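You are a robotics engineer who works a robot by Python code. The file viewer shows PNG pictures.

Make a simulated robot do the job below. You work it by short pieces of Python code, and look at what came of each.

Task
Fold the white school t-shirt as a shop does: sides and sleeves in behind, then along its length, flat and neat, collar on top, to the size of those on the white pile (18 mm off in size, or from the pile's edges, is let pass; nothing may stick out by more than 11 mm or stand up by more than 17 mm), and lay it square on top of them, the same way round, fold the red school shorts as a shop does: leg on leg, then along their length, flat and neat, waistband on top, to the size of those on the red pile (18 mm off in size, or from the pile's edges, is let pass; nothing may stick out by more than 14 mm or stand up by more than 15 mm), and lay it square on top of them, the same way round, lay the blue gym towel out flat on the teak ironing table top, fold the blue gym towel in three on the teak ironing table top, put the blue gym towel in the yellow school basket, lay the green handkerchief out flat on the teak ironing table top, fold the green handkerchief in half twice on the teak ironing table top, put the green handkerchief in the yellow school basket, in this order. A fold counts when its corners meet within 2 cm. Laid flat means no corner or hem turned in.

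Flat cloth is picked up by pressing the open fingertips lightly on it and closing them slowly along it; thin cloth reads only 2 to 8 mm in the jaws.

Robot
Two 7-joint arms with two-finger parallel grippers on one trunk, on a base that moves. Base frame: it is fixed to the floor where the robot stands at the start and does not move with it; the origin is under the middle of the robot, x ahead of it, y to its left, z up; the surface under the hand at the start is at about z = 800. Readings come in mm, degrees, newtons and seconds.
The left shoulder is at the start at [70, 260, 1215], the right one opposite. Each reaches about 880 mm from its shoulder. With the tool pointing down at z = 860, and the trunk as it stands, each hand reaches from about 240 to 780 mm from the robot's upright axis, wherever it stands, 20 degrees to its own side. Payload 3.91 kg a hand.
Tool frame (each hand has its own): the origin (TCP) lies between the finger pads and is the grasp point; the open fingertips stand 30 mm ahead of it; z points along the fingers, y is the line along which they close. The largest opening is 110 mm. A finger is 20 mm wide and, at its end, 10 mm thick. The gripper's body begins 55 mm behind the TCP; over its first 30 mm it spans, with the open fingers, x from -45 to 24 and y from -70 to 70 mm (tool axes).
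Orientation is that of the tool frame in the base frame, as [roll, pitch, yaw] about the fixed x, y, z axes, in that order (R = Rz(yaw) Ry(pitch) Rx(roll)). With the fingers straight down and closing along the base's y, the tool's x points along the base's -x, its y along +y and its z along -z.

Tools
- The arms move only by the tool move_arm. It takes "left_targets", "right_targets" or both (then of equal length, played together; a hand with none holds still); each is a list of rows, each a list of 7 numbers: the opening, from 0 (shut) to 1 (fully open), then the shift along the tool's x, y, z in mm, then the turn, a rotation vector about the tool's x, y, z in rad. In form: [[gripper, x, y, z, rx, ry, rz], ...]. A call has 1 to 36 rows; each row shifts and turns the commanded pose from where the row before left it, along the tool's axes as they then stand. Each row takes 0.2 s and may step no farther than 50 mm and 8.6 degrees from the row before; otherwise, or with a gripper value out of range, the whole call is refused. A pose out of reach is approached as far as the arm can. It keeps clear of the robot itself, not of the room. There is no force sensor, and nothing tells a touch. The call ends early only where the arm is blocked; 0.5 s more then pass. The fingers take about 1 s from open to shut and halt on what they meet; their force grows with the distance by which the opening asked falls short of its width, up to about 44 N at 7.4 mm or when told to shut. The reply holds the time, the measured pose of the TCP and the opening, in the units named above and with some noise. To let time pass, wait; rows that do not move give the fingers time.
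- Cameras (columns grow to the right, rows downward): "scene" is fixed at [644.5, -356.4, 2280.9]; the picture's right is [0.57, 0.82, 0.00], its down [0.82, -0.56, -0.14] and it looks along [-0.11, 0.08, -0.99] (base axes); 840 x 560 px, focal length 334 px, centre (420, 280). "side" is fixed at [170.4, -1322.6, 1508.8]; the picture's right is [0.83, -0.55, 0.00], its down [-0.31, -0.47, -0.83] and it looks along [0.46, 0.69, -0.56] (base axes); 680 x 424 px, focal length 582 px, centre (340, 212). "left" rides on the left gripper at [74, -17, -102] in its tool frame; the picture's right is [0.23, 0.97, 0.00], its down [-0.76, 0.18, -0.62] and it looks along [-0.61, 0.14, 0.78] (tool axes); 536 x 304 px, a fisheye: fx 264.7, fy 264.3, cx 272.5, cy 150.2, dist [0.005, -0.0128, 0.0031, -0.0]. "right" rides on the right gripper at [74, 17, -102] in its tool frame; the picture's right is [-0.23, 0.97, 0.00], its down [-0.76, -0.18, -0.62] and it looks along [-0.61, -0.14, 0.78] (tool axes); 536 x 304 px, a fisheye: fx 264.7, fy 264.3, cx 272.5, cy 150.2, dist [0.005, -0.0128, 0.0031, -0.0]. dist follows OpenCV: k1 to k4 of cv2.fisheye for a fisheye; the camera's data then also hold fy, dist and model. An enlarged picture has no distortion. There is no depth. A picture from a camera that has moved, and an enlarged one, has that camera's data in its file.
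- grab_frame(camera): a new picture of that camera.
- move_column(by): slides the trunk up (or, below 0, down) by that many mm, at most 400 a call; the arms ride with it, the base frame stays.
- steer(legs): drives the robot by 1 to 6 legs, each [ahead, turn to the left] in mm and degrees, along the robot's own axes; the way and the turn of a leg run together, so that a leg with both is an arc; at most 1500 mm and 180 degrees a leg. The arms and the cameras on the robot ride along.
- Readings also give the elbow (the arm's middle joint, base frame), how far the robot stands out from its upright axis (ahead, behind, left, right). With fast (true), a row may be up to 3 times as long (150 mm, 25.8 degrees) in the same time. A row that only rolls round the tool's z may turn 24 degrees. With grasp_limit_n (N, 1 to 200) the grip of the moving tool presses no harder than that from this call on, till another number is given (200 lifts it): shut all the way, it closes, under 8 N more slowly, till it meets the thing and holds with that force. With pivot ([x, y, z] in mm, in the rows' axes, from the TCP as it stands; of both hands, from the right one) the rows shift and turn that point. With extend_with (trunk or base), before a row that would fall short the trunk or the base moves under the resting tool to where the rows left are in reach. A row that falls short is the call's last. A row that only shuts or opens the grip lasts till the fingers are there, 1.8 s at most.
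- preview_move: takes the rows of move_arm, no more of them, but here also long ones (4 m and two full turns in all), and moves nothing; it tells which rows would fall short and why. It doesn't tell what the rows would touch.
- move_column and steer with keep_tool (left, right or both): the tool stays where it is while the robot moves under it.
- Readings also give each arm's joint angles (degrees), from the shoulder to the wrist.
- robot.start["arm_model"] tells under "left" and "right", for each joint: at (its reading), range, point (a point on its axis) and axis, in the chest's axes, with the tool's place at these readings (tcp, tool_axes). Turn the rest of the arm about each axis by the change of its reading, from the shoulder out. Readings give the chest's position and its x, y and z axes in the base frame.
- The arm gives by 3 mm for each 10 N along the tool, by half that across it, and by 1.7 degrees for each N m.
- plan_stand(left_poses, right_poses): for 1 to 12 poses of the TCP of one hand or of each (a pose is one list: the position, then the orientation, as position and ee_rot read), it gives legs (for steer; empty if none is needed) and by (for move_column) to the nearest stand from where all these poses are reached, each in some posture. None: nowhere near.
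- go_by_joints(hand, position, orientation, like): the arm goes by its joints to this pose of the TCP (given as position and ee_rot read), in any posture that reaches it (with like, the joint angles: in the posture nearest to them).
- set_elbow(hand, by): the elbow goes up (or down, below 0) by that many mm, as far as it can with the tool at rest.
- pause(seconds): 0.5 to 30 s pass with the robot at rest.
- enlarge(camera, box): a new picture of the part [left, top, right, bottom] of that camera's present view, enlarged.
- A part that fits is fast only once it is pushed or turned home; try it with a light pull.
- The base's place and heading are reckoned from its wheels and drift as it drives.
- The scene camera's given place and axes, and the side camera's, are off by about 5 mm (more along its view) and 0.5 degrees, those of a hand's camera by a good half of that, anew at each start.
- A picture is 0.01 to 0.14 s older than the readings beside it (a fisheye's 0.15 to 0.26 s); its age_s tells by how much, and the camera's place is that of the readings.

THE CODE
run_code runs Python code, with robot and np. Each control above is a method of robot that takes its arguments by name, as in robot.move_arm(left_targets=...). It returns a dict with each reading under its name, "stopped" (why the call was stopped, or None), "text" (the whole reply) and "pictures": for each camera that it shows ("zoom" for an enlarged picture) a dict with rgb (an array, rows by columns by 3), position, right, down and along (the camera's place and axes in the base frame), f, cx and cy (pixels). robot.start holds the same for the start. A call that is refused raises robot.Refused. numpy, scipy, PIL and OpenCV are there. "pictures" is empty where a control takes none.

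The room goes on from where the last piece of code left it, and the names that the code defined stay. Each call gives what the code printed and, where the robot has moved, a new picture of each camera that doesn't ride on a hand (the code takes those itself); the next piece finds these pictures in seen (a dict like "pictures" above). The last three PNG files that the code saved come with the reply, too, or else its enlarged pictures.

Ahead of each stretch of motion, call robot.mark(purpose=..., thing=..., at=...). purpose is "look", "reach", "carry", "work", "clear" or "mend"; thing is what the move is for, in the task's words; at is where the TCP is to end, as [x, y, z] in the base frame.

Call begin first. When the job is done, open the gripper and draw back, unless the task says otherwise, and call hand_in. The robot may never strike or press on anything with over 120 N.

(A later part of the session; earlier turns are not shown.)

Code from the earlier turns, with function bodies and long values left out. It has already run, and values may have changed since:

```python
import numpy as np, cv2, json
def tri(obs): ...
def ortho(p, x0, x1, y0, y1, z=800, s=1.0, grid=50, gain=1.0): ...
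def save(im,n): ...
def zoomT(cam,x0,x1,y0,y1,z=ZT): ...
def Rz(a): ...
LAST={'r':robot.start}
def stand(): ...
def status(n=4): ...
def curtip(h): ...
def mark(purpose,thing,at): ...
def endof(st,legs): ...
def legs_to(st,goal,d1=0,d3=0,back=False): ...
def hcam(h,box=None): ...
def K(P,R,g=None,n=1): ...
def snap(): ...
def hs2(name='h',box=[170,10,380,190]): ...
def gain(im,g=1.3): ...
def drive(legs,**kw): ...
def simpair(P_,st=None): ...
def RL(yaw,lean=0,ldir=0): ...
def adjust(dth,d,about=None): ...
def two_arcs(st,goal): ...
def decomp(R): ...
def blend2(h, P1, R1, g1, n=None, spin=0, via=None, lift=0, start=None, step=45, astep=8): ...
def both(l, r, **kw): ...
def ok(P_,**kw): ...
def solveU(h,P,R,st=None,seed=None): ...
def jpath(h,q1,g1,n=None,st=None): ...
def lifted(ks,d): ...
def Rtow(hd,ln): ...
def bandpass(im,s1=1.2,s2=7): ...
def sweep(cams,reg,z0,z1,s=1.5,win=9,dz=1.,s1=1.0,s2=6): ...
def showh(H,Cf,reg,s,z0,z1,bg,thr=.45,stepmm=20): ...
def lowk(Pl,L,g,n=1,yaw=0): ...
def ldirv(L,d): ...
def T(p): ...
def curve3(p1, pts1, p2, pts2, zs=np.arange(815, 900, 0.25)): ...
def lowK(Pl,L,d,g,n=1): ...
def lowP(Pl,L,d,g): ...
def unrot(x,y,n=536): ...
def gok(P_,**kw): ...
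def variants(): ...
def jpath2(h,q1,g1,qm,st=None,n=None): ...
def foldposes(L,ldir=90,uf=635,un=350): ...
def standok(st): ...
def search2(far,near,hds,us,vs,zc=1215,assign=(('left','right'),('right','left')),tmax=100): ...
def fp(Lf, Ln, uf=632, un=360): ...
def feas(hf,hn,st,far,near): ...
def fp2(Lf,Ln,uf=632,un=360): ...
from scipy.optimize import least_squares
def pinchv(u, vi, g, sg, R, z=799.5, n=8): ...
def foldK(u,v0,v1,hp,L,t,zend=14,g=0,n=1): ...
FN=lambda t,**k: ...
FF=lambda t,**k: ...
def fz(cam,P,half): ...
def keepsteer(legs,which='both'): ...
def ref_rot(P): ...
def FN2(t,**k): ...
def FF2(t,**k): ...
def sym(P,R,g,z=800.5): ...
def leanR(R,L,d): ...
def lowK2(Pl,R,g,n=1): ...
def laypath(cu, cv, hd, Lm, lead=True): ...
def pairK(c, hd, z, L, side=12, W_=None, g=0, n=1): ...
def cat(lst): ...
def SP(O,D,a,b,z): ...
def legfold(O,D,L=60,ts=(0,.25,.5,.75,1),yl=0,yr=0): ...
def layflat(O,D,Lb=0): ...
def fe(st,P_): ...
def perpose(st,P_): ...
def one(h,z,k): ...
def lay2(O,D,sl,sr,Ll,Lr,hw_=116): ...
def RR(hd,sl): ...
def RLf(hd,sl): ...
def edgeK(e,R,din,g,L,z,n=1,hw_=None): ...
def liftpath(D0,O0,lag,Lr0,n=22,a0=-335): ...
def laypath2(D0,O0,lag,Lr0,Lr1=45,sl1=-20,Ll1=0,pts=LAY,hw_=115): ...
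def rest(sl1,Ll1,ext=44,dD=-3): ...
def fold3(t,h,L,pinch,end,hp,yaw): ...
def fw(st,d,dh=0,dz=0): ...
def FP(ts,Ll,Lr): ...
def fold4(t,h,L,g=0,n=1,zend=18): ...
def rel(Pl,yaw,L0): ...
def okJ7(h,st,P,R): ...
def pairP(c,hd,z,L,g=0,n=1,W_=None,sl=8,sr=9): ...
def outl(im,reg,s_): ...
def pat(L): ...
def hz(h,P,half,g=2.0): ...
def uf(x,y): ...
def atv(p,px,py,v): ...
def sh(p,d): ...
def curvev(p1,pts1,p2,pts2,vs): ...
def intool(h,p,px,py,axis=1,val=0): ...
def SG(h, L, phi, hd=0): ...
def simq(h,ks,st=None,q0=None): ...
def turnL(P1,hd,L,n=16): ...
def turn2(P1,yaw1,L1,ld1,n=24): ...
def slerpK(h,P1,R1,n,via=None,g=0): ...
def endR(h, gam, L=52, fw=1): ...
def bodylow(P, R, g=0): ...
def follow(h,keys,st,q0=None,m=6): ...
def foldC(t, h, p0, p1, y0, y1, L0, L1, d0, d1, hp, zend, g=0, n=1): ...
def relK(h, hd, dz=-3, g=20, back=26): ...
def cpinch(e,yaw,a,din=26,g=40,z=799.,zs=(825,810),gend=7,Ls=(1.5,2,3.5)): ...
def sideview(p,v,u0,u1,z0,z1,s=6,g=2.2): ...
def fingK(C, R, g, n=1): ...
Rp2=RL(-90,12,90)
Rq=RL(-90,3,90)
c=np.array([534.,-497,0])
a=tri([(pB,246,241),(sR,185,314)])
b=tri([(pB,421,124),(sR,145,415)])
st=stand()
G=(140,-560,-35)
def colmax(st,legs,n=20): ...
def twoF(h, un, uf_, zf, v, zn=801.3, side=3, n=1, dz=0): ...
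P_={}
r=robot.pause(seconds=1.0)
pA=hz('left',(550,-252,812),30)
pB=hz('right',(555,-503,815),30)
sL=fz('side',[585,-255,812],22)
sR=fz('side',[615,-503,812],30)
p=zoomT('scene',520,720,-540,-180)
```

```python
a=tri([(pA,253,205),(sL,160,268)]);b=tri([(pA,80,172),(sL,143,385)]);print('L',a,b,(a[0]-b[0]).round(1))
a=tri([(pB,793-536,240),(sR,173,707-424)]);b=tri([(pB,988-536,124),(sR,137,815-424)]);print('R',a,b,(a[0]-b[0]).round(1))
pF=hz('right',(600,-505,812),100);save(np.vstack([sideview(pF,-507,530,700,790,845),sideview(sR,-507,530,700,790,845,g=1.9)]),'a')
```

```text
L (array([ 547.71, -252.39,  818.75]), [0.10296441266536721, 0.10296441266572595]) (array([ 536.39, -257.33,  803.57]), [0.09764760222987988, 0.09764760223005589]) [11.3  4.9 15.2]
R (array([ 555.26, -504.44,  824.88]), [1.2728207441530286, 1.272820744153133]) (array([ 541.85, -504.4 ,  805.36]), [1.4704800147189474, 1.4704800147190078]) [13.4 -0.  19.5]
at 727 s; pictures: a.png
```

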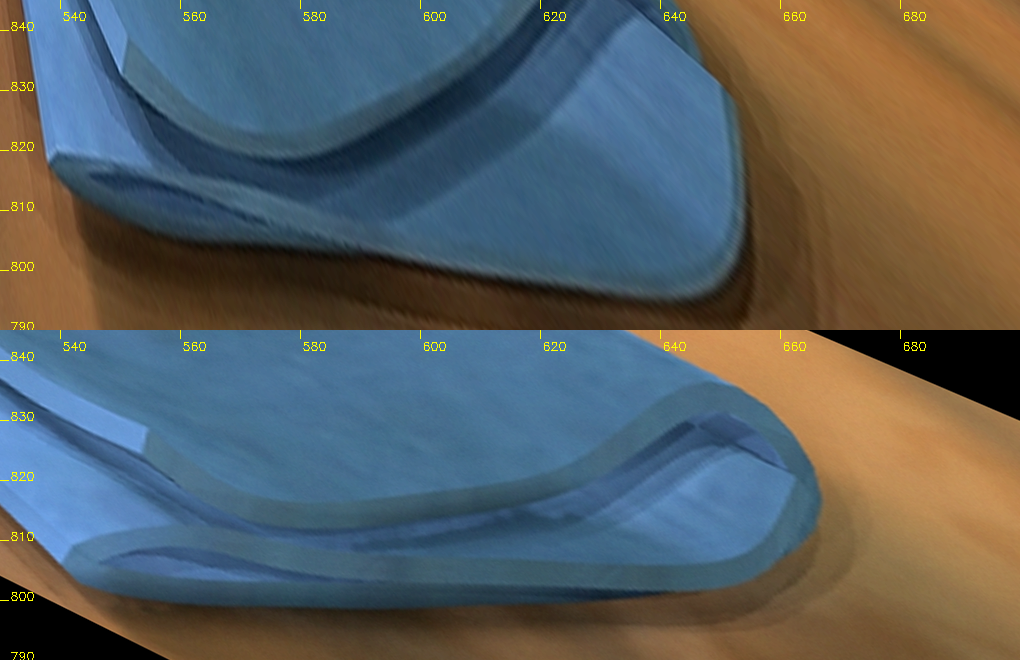

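```python
oL=hcam('left');oR=hcam('right');save(np.hstack([ortho(oL,510,630,-380,-240,806,3,20,1.8),ortho(oR,510,630,-520,-380,806,3,20,1.8)]),'c')
mark('reach','blue gym towel',[565,-378,836])
def farK(h,uf_,zf,v,g,L,side=6,n=1,gcmd=None):
    s=1 if h=='left' else -1;R=leanR(RL(90*s,side,-90*s),L,0);y=R[:,1]*np.sign(R[0,1])
    return K(np.array([uf_,v,zf])-y*g/2,R,g if gcmd is None else gcmd,n)
P_={}
for h,uh,v in(('left',541,-305),('right',544,-450)):
    uf_=uh+40
    P_[h]=[farK(h,uf_,835,v,50,8),farK(h,uf_,818,v,50,7.5),farK(h,uf_,809.5,v,50,7.5),farK(h,uf_,809.5,v,34,10,n=3),farK(h,uf_,809.5,v,22,13,n=3),farK(h,uf_,809.5,v,16,15,n=2,gcmd=10),farK(h,uf_,811,v,15,15,n=4,gcmd=0)]
print(simpair(P_));gok(P_,grasp_limit_n=8);status()
s=hs2('a',[170,30,370,200]);save(gain(fz('side',[600,-400,815],65)['rgb'],1.8),'b')
```

```text
[71, 71, 71, 71, 66, 62, 62]
left tcp [ 566.3 -298.2  836.8] err [ 0.3  3.7 -1.1] rerr 0.3 gap 17.4 q [  95    8 -125  125  -58  -31  110] elb [ 610. -103. 1222.]
right tcp [ 570.3 -454.2  838.6] err [ 1.3 -1.1  0.7] rerr 0.3 gap 16.8 q [  93    6 -121  121  -62  -29  110] elb [ 604. -665. 1208.]
t 731.8 stand [ 156.6 -384.4   -0.7 1207.3]
at 732 s; pictures: scene, side, c.png, a.png, b.png
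```

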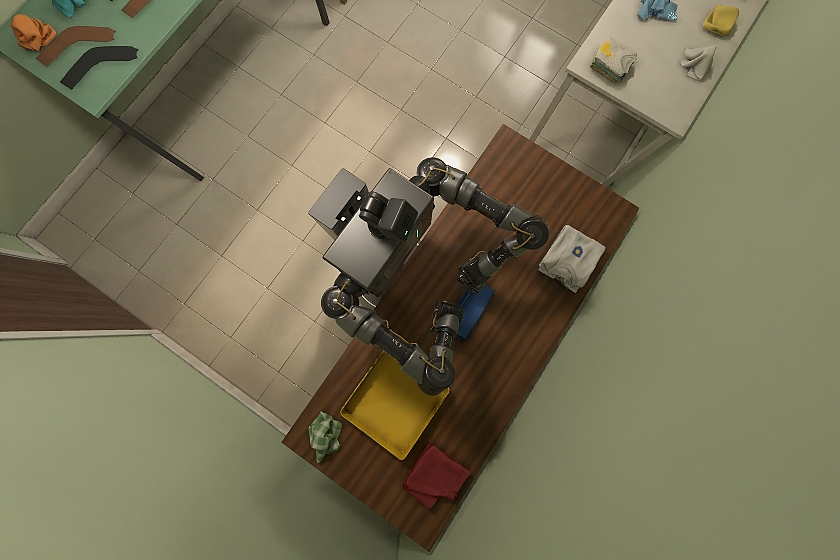

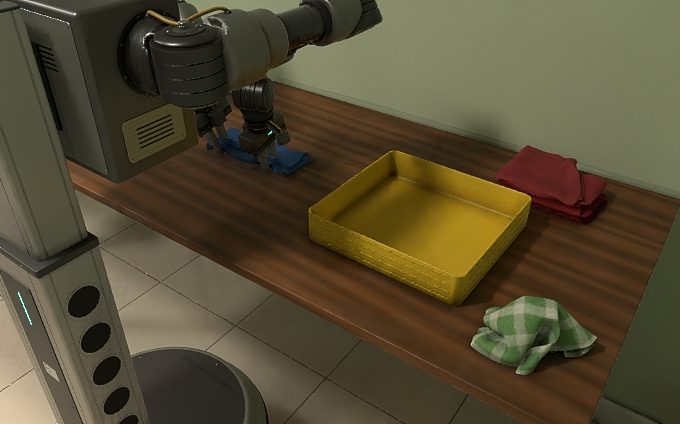

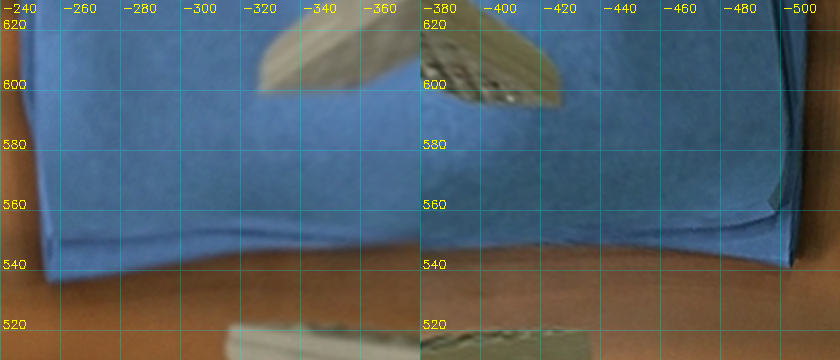

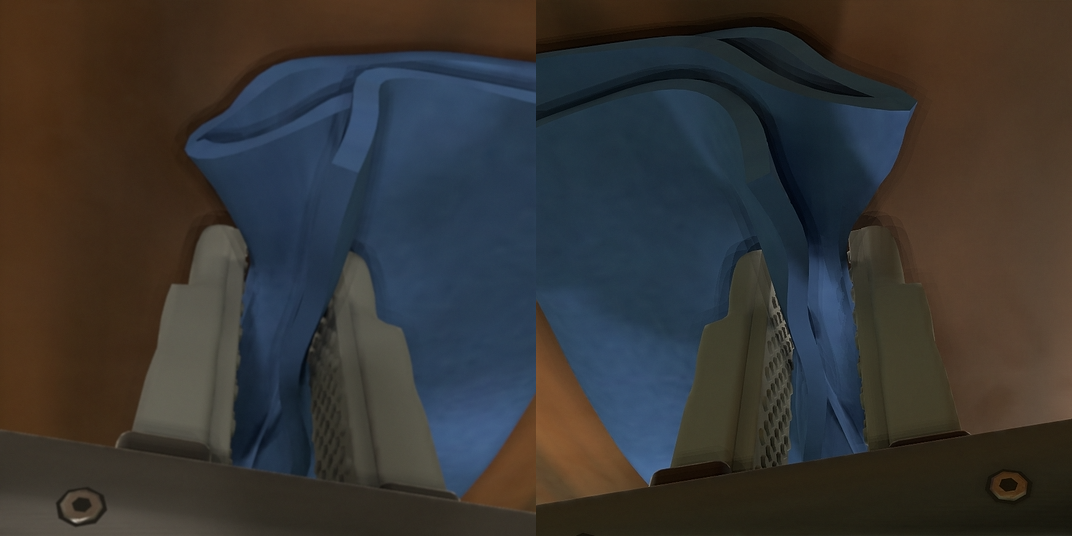

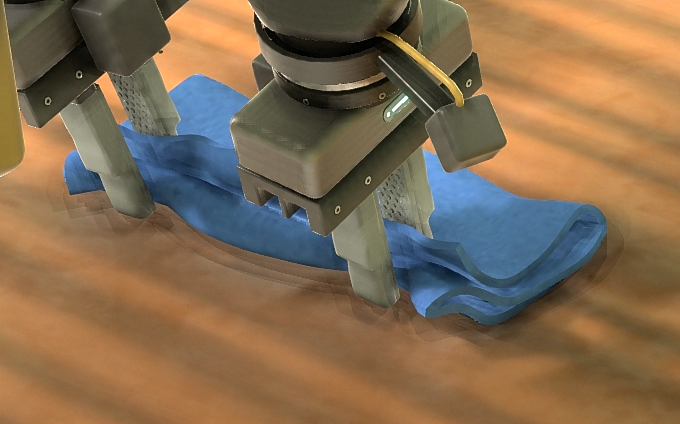

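```python
mark('carry','blue gym towel',[620,-378,1040])
cL,cR=curtip('left'),curtip('right');Wt=cL[1]-cR[1];print(Wt)
c0=(cL+cR)/2
P_=cat([pairK((c0[0]+du,c0[1]),0,z,L,side=6,W_=Wt) for du,z,L in[(3,830,18),(14,865,22),(30,910,24),(42,960,22),(46,1005,20)]])
gok(P_);status()
s=hs2('a',[130,0,410,200]);save(gain(fz('side',[620,-380,950],75)['rgb'],1.8),'b')
```

```text
145.00000000000006
left tcp [ 610.9 -299.7 1033. ] err [-0.2  2.1 -0. ] rerr 0.5 gap 16.9 q [ 121   14 -111  130  -64   -5  113] elb [ 557.  -66. 1387.]
right tcp [ 610.9 -454.3 1032.9] err [-0.1 -1.1 -0.1] rerr 0.4 gap 16.4 q [ 118   11 -106  127  -68   -5  113] elb [ 560. -697. 1369.]
t 734.0 stand [ 157.  -385.5   -0.7 1200.3]
at 735 s; pictures: scene, side, a.png, b.png
```

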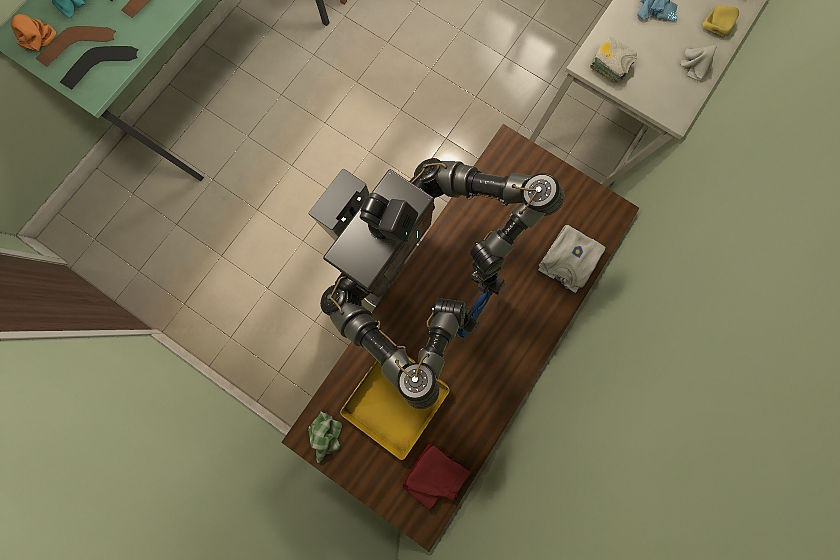

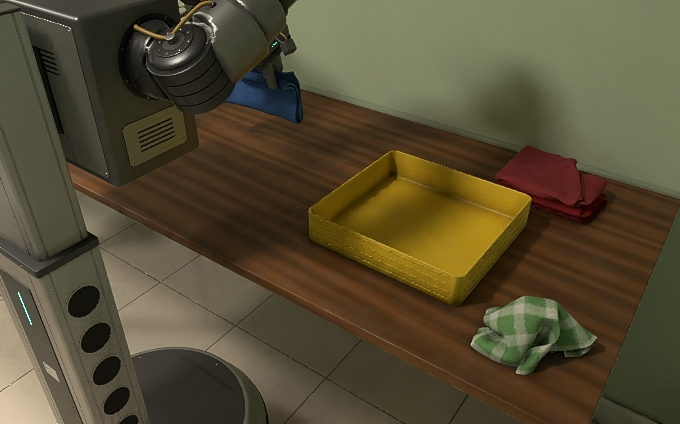

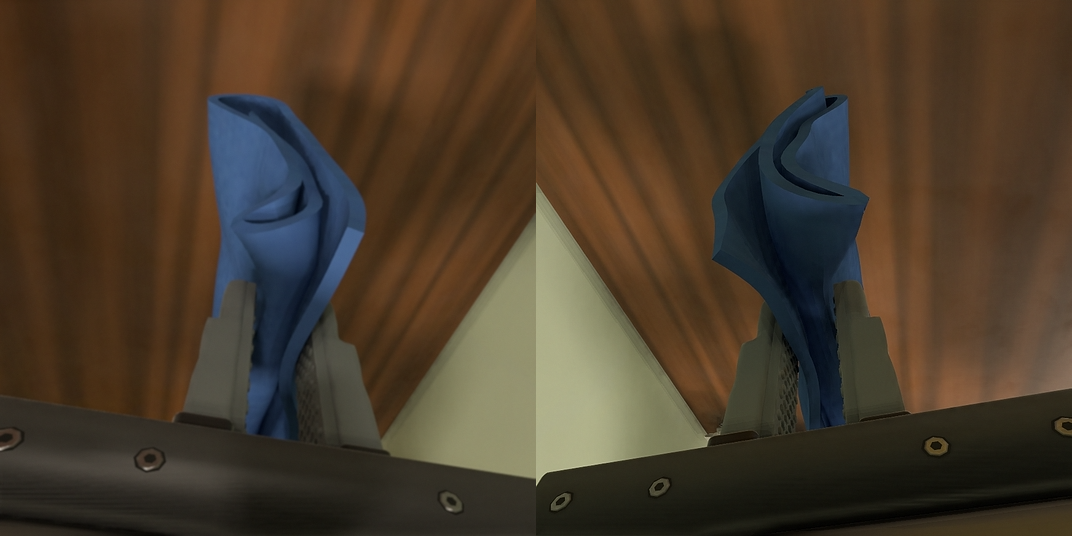

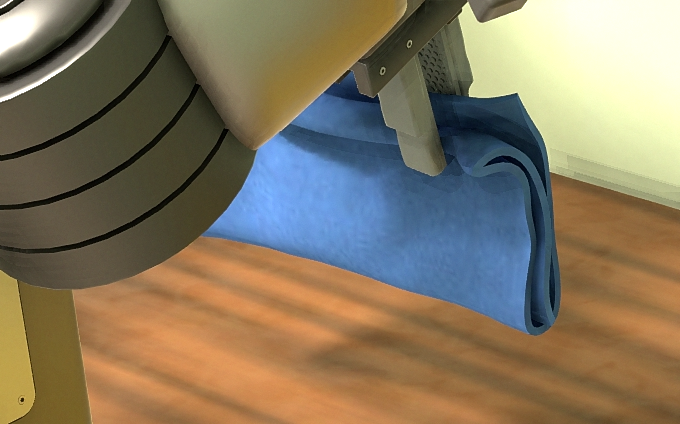

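```python
st=stand();G=(140,-560,-35);legs=legs_to(st,G,d1=-100,d3=0);print(legs,colmax(st,legs))
mark('carry','blue gym towel',[660,-868,1030])
drive(legs);status()
pl=hcam('left','raw');pr=hcam('right','raw');reg=(250,800,-1120,-620)
pl=hcam('left');pr=hcam('right')
save(np.hstack([ortho(pl,*reg,866,1,50,1.2),ortho(pr,*reg,866,1,50,1.2)]),'a');save(ortho(zoomT('scene',*reg),*reg,866,1,50,1.2),'c')
```

```text
[[-100.0, -75.9], [239.0, 0.0], [0.0, 41.6]] 238
left tcp [ 565.7 -742.6 1032.6] err [-0.8  0.7  0. ] rerr 0.0 gap 15.2 q [ 122   14 -112  130  -63   -5  113] elb [ 648. -520. 1387.]
right tcp [ 479.  -871.9 1031.7] err [-0.7 -1.  -0.4] rerr 0.0 gap 12.5 q [ 118   11 -107  127  -67   -5  113] elb [  307. -1042.  1370.]
t 741.7 stand [ 142.4 -560.1  -34.6 1202. ]
at 742 s; pictures: scene, side, a.png, c.png
```

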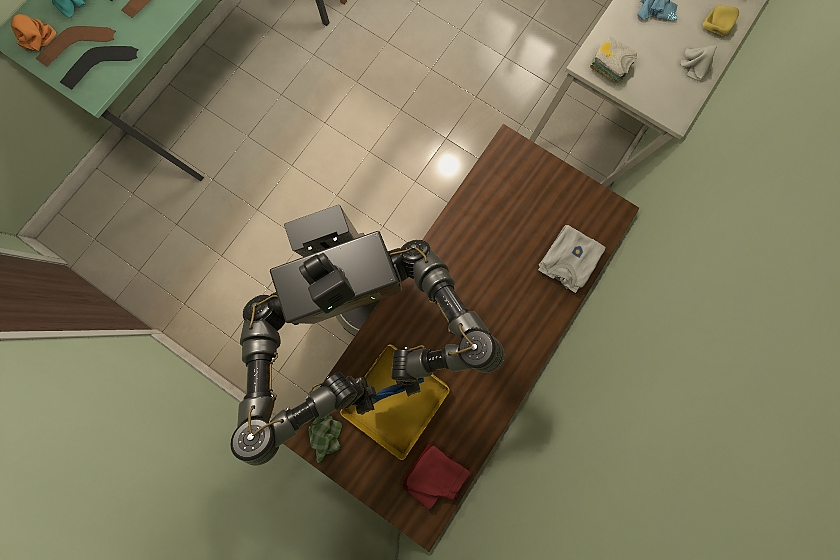

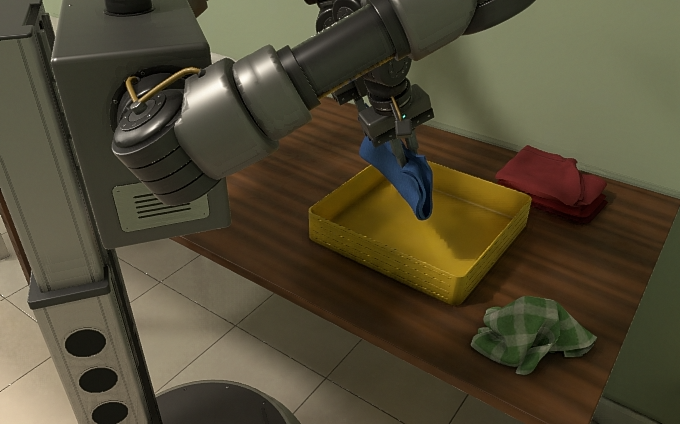

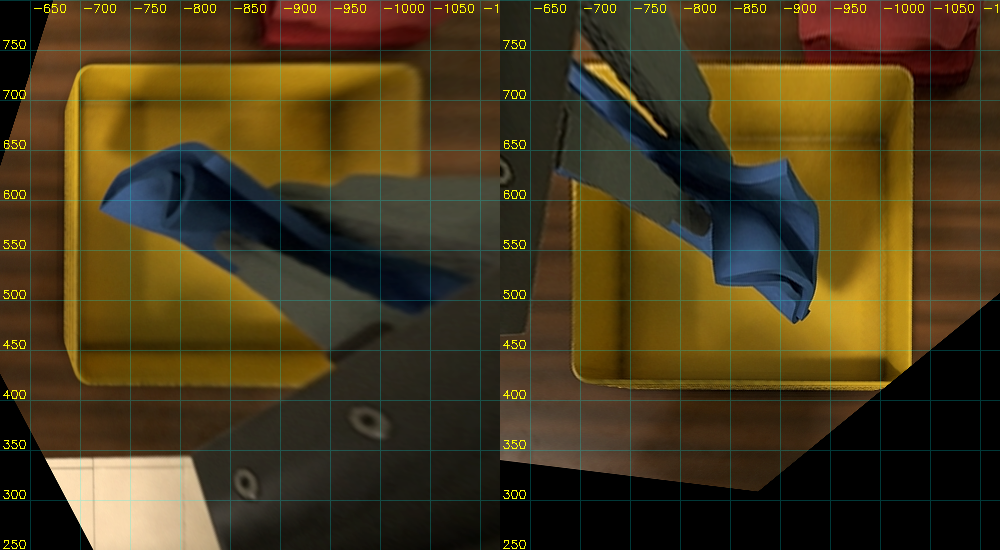

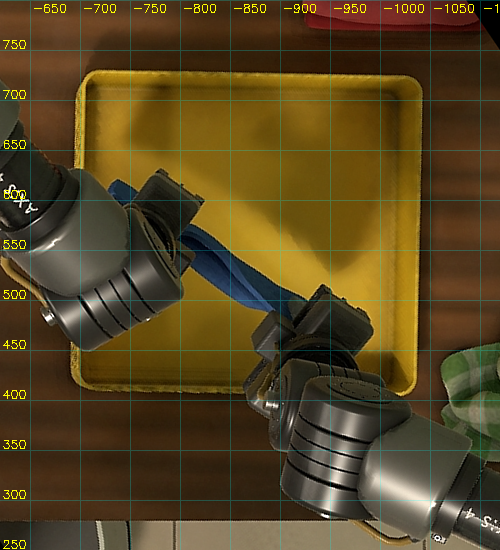

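```python
def rz(p,u,v,z0,z):
    P=np.array([u,v,z0],float);o=p['position'];return o+(P-o)*(z-o[2])/(z0-o[2])
for z in(800,803,806,809,812): print(z,rz(pl,700,-800,866,z)[0].round(1),rz(pr,665,-930,866,z)[0].round(1),'near',rz(pl,453,-800,866,z)[0].round(1),rz(pr,442,-900,866,z)[0].round(1))
adjust(-0.8,(-8,-2),about=(570,-868))
print(curtip('left'),curtip('right'))
cL,cR=curtip('left'),curtip('right');c0=(cL+cR)/2;hd0=np.degrees(np.arctan2(*(cL-cR)[1::-1]))-90;print(c0,hd0)
vb=-868
keys=[]
for t in np.linspace(0,1,7)[1:]:
    s_=t*t*(3-2*t)*.5+t*.5
    keys.append(pairK(c0[:2]+(np.array([690,vb])-c0[:2])*s_,hd0+(-1-hd0)*t,1005-40*t**2,20,side=6,W_=Wt))
down=[pairK((u,vb),-1,z,L,side=6,W_=Wt) for u,z,L in[(692,930,21),(684,902,23),(660,872,25),(634,845,24),(616,828,20),(607,819,16)]]
P_=cat(keys+down);print(simpair(P_),simq('left',P_['left'])[-1],simq('right',P_['right'])[-1],ok(P_))
```

```text
800 733.5 737.0 near 420.8 455.4
803 732.0 733.7 near 422.3 454.8
806 730.4 730.4 near 423.7 454.2
809 728.9 727.1 near 425.2 453.6
812 727.4 723.9 near 426.7 453.0
[ 566.92 -753.56 1004.51] [ 481.93 -874.84 1004.1 ]
[ 524.42 -814.2  1004.31] -35.01976438567644
[71, 71, 71, 71, 71, 71, 71, 71, 71, 71, 71, 71] (True, [98, 2, -124, 102, -62, -15, 132]) (True, [93, 9, -120, 81, -45, 2, 39]) (True, 'every row is in reach')
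at 742 s; pictures: scene, side
```

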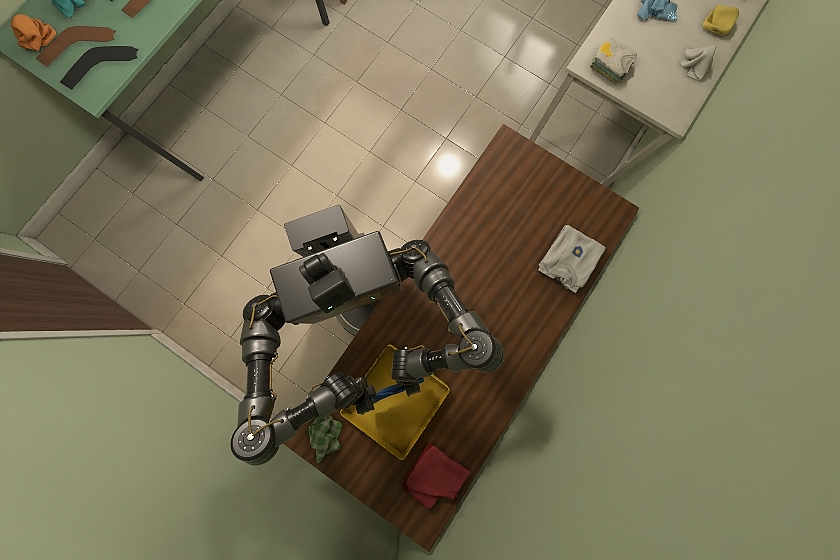

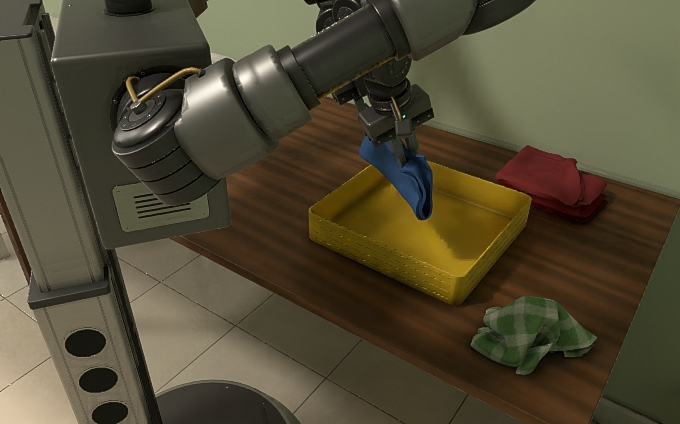

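```python
mark('carry','blue gym towel',[600,vb,849])
gok(cat(keys+down[:2]));status()
save(gain(fz('side',[640,vb,850],85)['rgb'],1.6),'a')
gok(cat(down[2:5]+[pairK((607,vb),-1,821,16,side=6,W_=Wt)]));status()
save(gain(fz('side',[640,vb,850],85)['rgb'],1.6),'b');s=hs2('c',[130,0,410,200])
```

```text
left tcp [ 673.2 -791.5  927.7] err [-0.4  0.6 -1.8] rerr 0.2 gap 16.0 q [ 107    7 -123  100  -65  -11  126] elb [ 658. -580. 1296.]
right tcp [ 671.8 -941.7  929.3] err [ 0.8  1.8 -0.2] rerr 0.1 gap 11.8 q [  99    4 -118   71  -44    9   38] elb [  350. -1027.  1248.]
t 744.9 stand [ 137.9 -555.5  -35.4 1201.2]
left tcp [ 599.8 -792.2  847.6] err [-0.3  0.  -2.1] rerr 0.3 gap 16.0 q [  98    2 -123  102  -62  -14  132] elb [ 646. -611. 1234.]
right tcp [ 597.6 -942.7  849.6] err [ 0.1  0.8 -0.1] rerr 0.2 gap 11.7 q [  95    9 -122   82  -44    3   40] elb [  334. -1053.  1214.]
t 747.2 stand [ 139.7 -556.1  -35.4 1198.1]
at 747 s; pictures: scene, side, a.png, b.png, c.png
```

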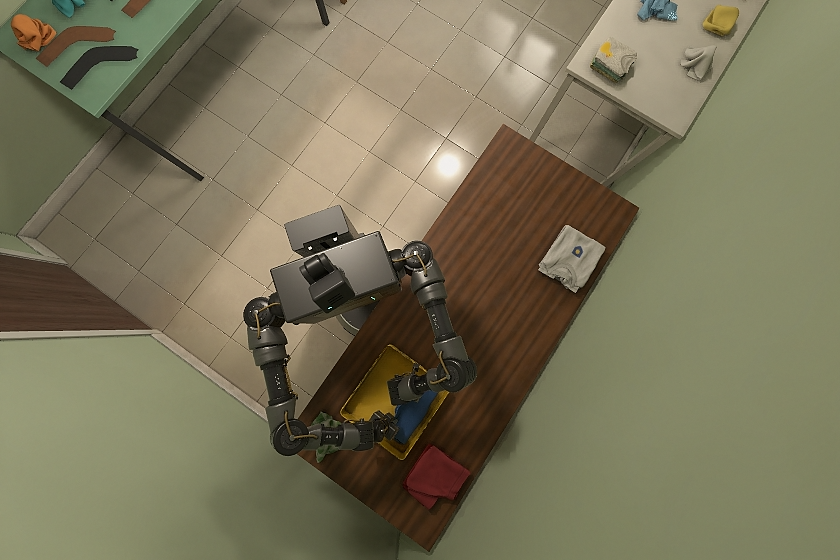

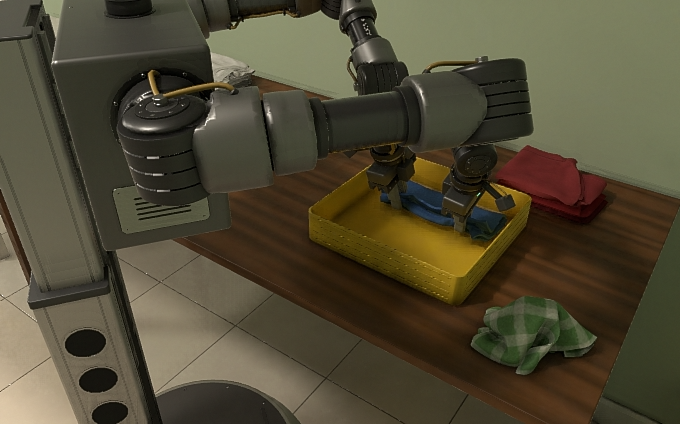

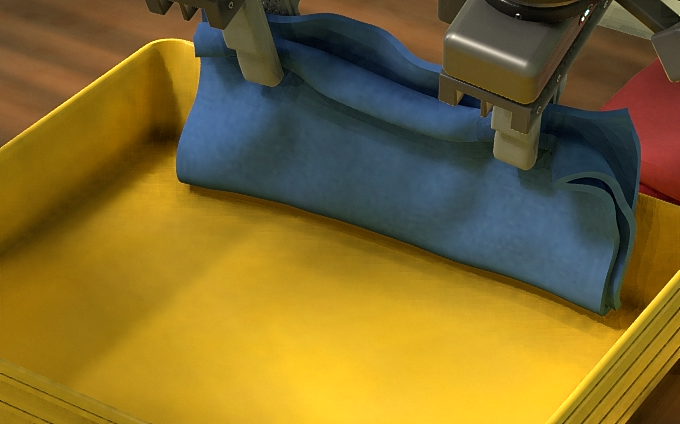

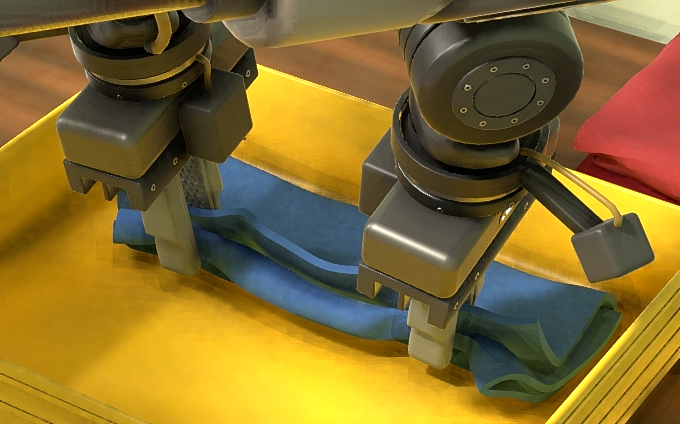

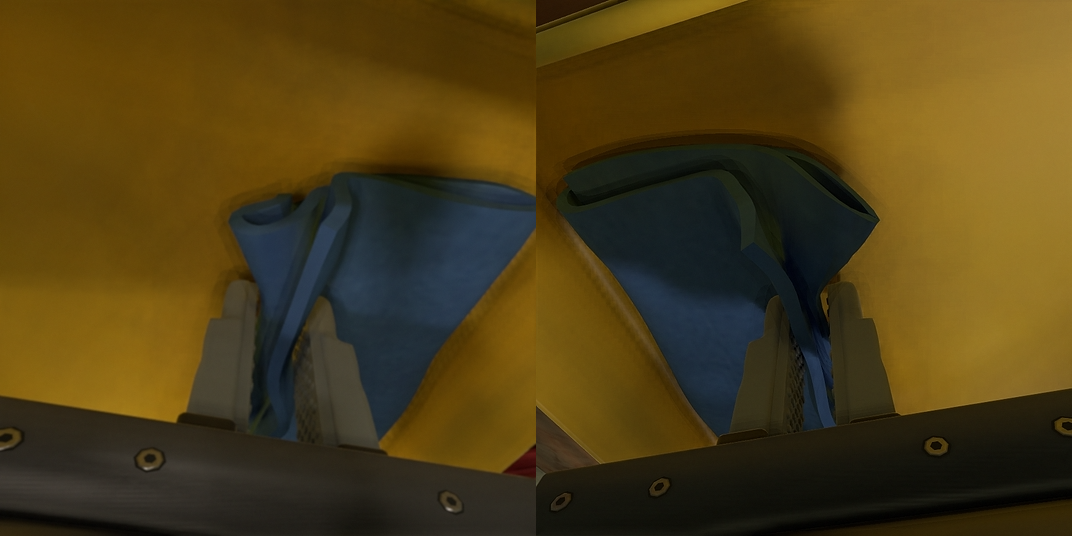

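```python
mark('clear','blue gym towel',[585,vb,900])
vL,vR=vb+Wt/2,vb-Wt/2
P_={h:[farK(h,614,821,v,22,14,n=2),farK(h,614,819,v,40,9,n=2),farK(h,614,819,v,62,6,n=3)] for h,v in(('left',vL),('right',vR))}
gok(P_,grasp_limit_n=200);status()
save(gain(fz('side',[620,vb,830],75)['rgb'],1.7),'b');s=hs2('c',[130,0,410,200])
```

```text
left tcp [ 578.9 -793.8  845.8] err [-1.1 -1.5  0.4] rerr 0.2 gap 62.1 q [  96    6 -120  101  -59   -8  129] elb [ 664. -594. 1225.]
right tcp [ 581.  -942.7  845.9] err [0.9 0.9 0.5] rerr 0.3 gap 62.2 q [  95    5 -123   77  -51   13   39] elb [  348. -1032.  1218.]
t 749.1 stand [ 139.7 -556.2  -35.4 1198.1]
at 749 s; pictures: scene, side, b.png, c.png
```

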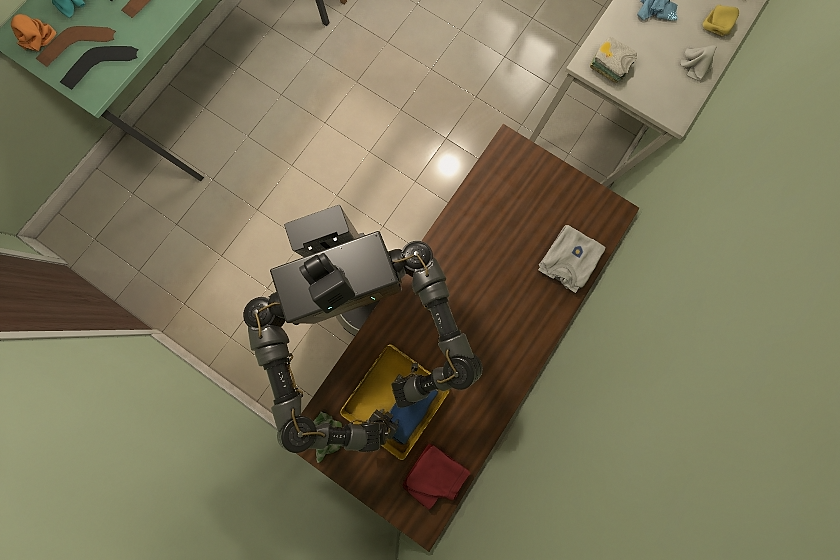

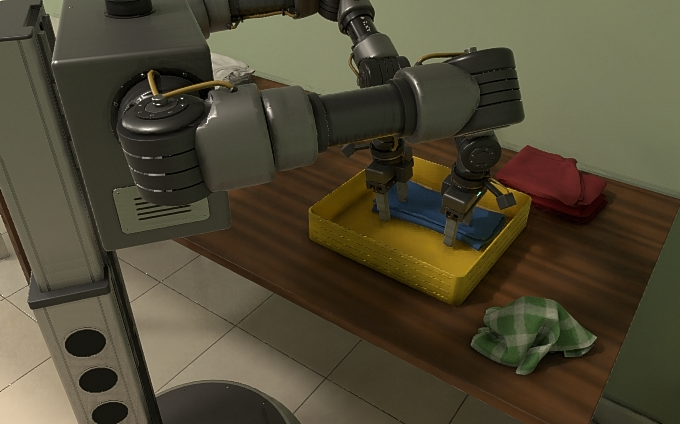

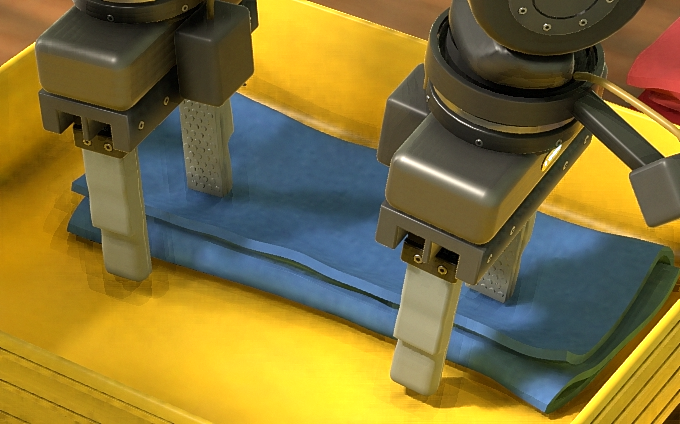

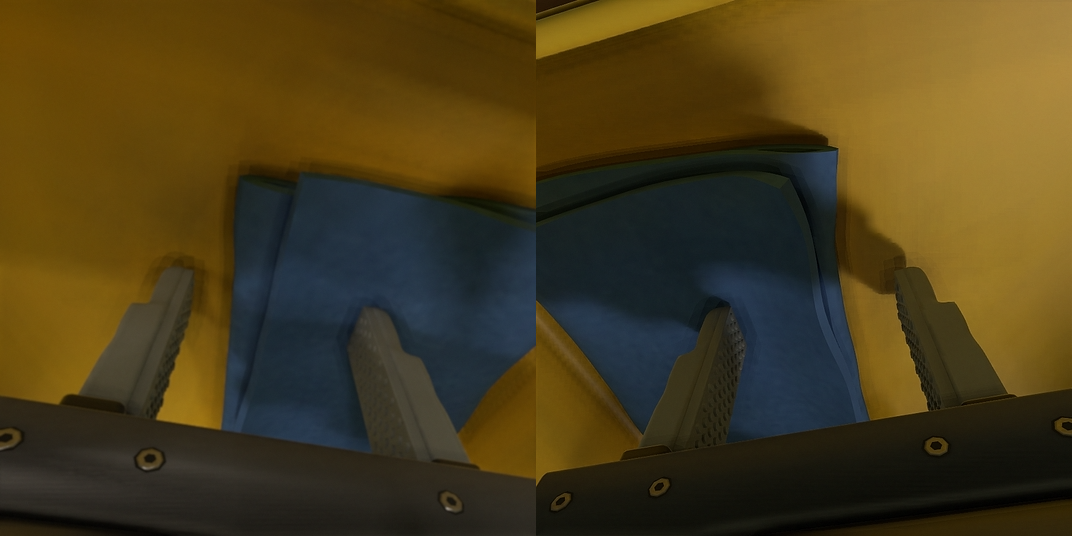

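```python
pA=hz('left',(575,-740,818),34);pB=hz('right',(575,-995,820),34);sL=fz('side',[590,-745,820],22);sR=fz('side',[620,-995,820],34)
save(np.hstack([gain(p['rgb'],2.8) for p in (pA,pB)]),'a');save(np.vstack([gain(p['rgb'],1.9) for p in (sL,sR)]),'b')
p=zoomT('scene',530,740,-1040,-700);save(ortho(p,530,740,-1040,-700,820,3,20,1.4),'c')
```

```text
at 749 s; pictures: a.png, b.png, c.png
```

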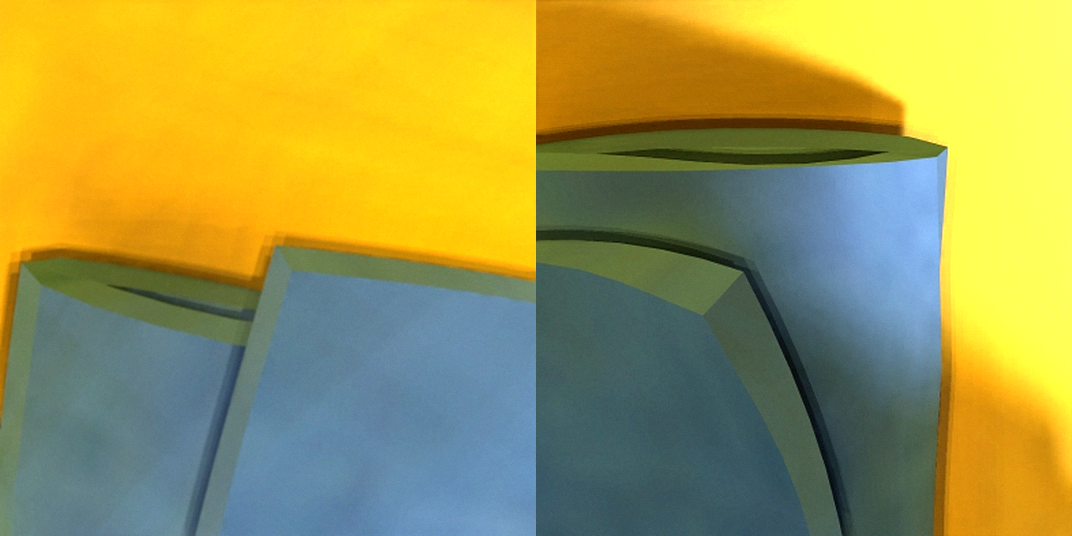

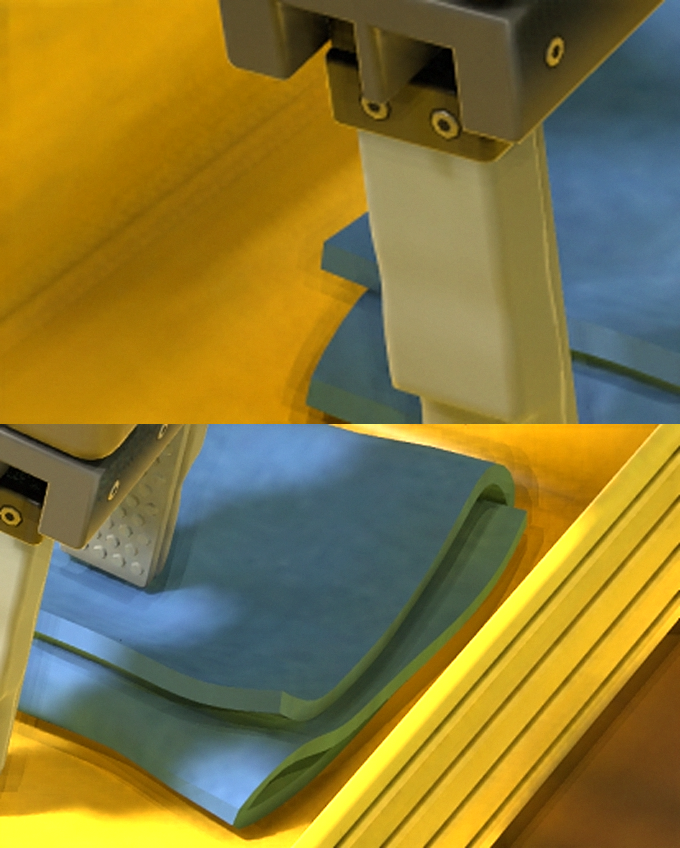

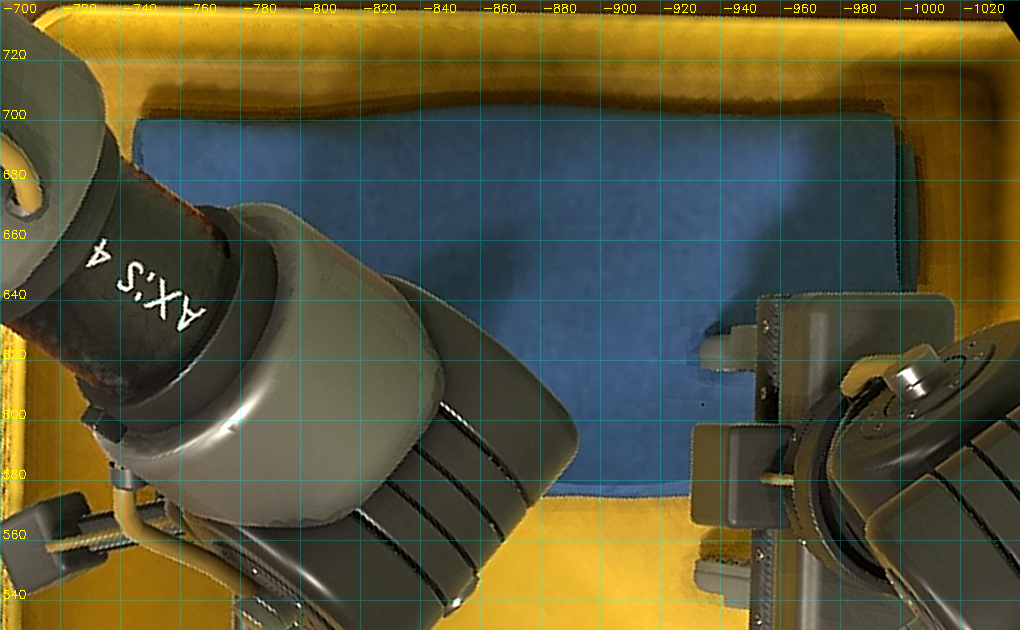

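```python
a=tri([(pA,283,258),(sL,323,255)]);b=tri([(pA,22,265),(sL,309,395)]);print('L',a,b,(a[0]-b[0]).round(1))
a=tri([(pB,724-536,293),(sR,281,703-424)]);b=tri([(pB,946-536,149),(sR,236,822-424)]);print('R',a,b,(a[0]-b[0]).round(1))
print(atv(sR,527,520-424,-1004).round(1),atv(sR,515,490-424,-997).round(1))
```

```text
L (array([ 578.5 , -745.39,  819.86]), [1.7420486445613337, 1.7420486445617296]) (array([ 562.31, -753.64,  808.05]), [2.020800051465273, 2.0208000514652875]) [16.2  8.2 11.8]
R (array([ 579.67, -995.87,  830.64]), [1.6955557291248773, 1.6955557291250034]) (array([ 566.35, -995.32,  809.28]), [1.8981718912376708, 1.898171891237662]) [13.3 -0.5 21.4]
[  696.4 -1004.    810.2] [ 707.5 -997.   808.9]
at 749 s; pictures: none, as the robot has not moved
```

```python
P_={h:[farK(h,614,835,v,62,6),farK(h,612,875,v,58,6),farK(h,600,915,v,54,6)] for h,v in(('left',vL),('right',vR))}
def endst(k): return (k[0]+k[1][:,2]*30,k[1],k[2]*110)
mark('reach','green handkerchief',[385,-1135,965])
Q_=both(dict(P1=(560,-720,1030),R1=Rz(-35)@RL(90,40,-90),g1=50,start=endst(P_['left'][-1])),dict(P1=(385,-1135,935),R1=RL(35,0,0),g1=50,start=endst(P_['right'][-1]),lift=20))
for h in P_: P_[h]+=Q_[h]
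print(simpair(P_),simq('right',P_['right'])[-1],simq('left',P_['left'])[-1]);gok(P_);status()
pr=hcam('right',[130,0,410,200]);save(gain(pr['rgb'],1.6),'a')
ps=fz('side',[400,-1165,825],75);save(gain(ps['rgb'],1.4),'b')
pc=fz('scene',[400,-1150,830],40);save(gain(pc['rgb'],1.6),'c')
```

```text
[71, 71, 71, 75, 82, 93, 106, 121, 140, 160, 183, 208, 233, 254, 275, 296, 318, 338, 357, 359, 359] (True, [124, 30, -147, 102, -47, 21, -95]) (True, [108, 47, -103, 127, -42, 15, 88])
left tcp [ 571.3 -704.5 1051.9] err [ 0.3 -0.3 -1.1] rerr 0.2 gap 50.0 q [ 108   47 -104  127  -42   14   88] elb [ 714. -328. 1278.]
right tcp [  386.6 -1136.    964.7] err [ 1.6 -1.  -0.3] rerr 0.2 gap 50.6 q [ 113   38 -125  100  -67   14 -102] elb [  159. -1154.  1310.]
t 754.8 stand [ 138.7 -555.5  -35.4 1200.4]
at 755 s; pictures: scene, side, a.png, b.png, c.png
```

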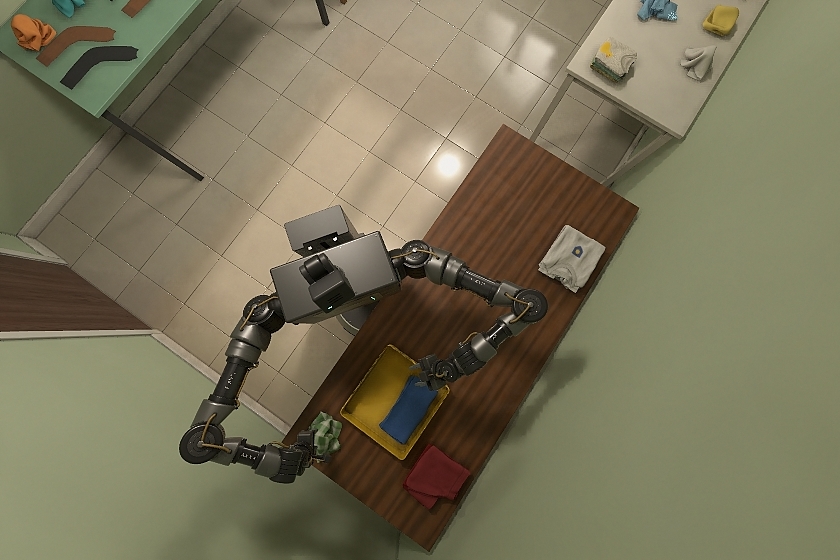

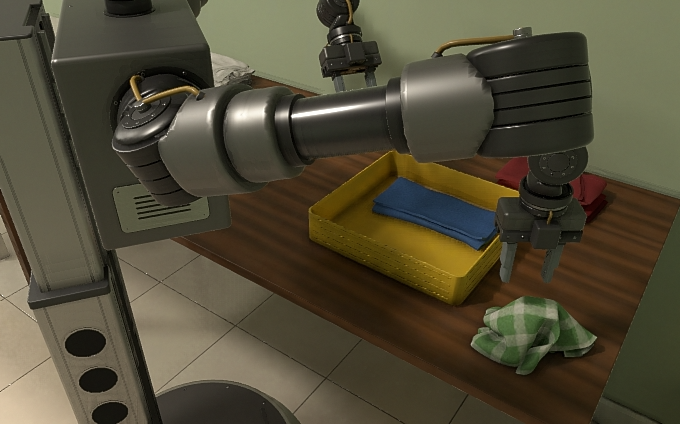

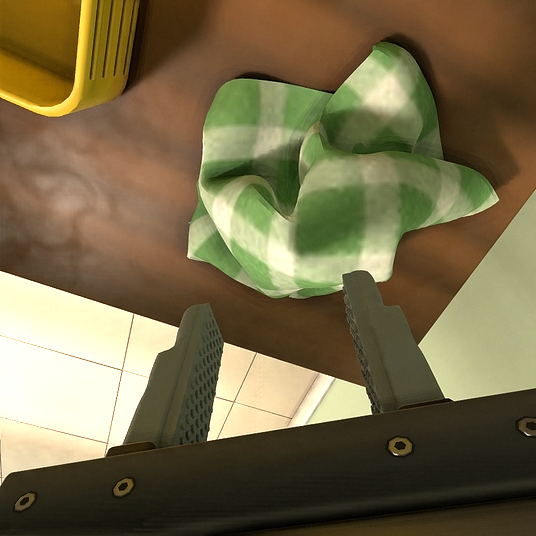

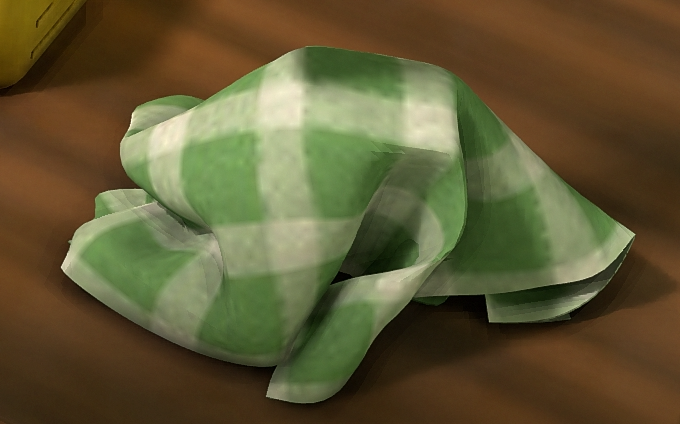

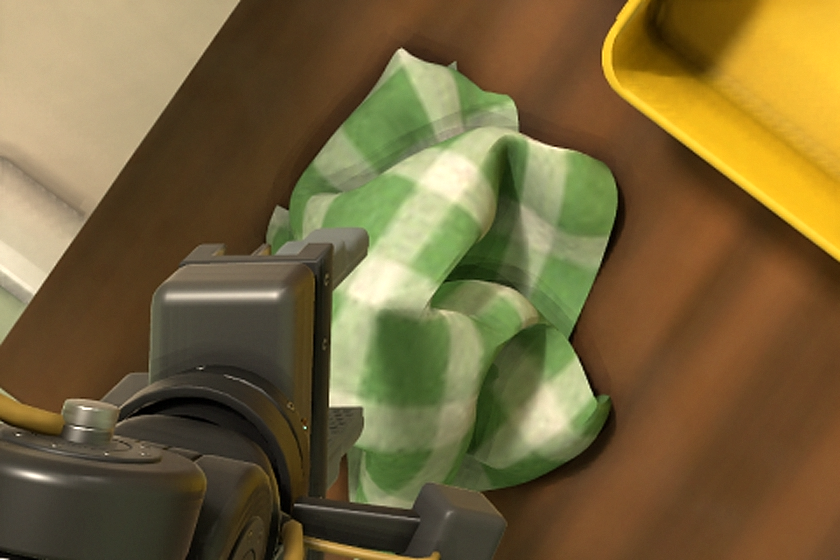

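```python
P1=tri([(ps,62,265),(pr,188,256),(pc,401,48)]);P2=tri([(ps,267,397),(pc,275,207)]);P3=tri([(ps,634,234),(pr,498,198)]);P4=tri([(pr,375,45),(pc,608,397)]);print(P1,P2,P3,P4,sep='\n')
z1=fz('side',P1[0]+[15,-12,3],24);z2=fz('side',P2[0]+[15,-5,5],24);z3=fz('side',[430,-1225,815],26)
save(np.vstack([gain(p['rgb'],1.7) for p in(z1,z2,z3)]),'b')
h1=hz('right',P1[0]+[20,-5,0],22);h2=hz('right',[425,-1095,815],26);h3=hz('right',[470,-1160,815],26);h4=hz('right',[400,-1110,835],22)
save(np.vstack([np.hstack([gain(p['rgb'],1.7) for p in(h1,h2)]),np.hstack([gain(p['rgb'],1.7) for p in(h3,h4)])]),'a')
pc2=fz('scene',[385,-1105,820],22);save(gain(pc2['rgb'],1.7),'c')
```

```text
(array([  336.45, -1090.08,   807.81]), [0.6570526612827085, 1.3686192924849914, 0.9083524311549687])
(array([  329.53, -1170.77,   800.29]), [0.3392730163039598, 0.33927301630355233])
(array([  447.39, -1250.5 ,   826.22]), [1.877132396259747, 1.8771323962602982])
(array([  482.09, -1149.33,   812.63]), [0.6928079354126172, 0.6928079354124809])
at 755 s; pictures: b.png, a.png, c.png
```

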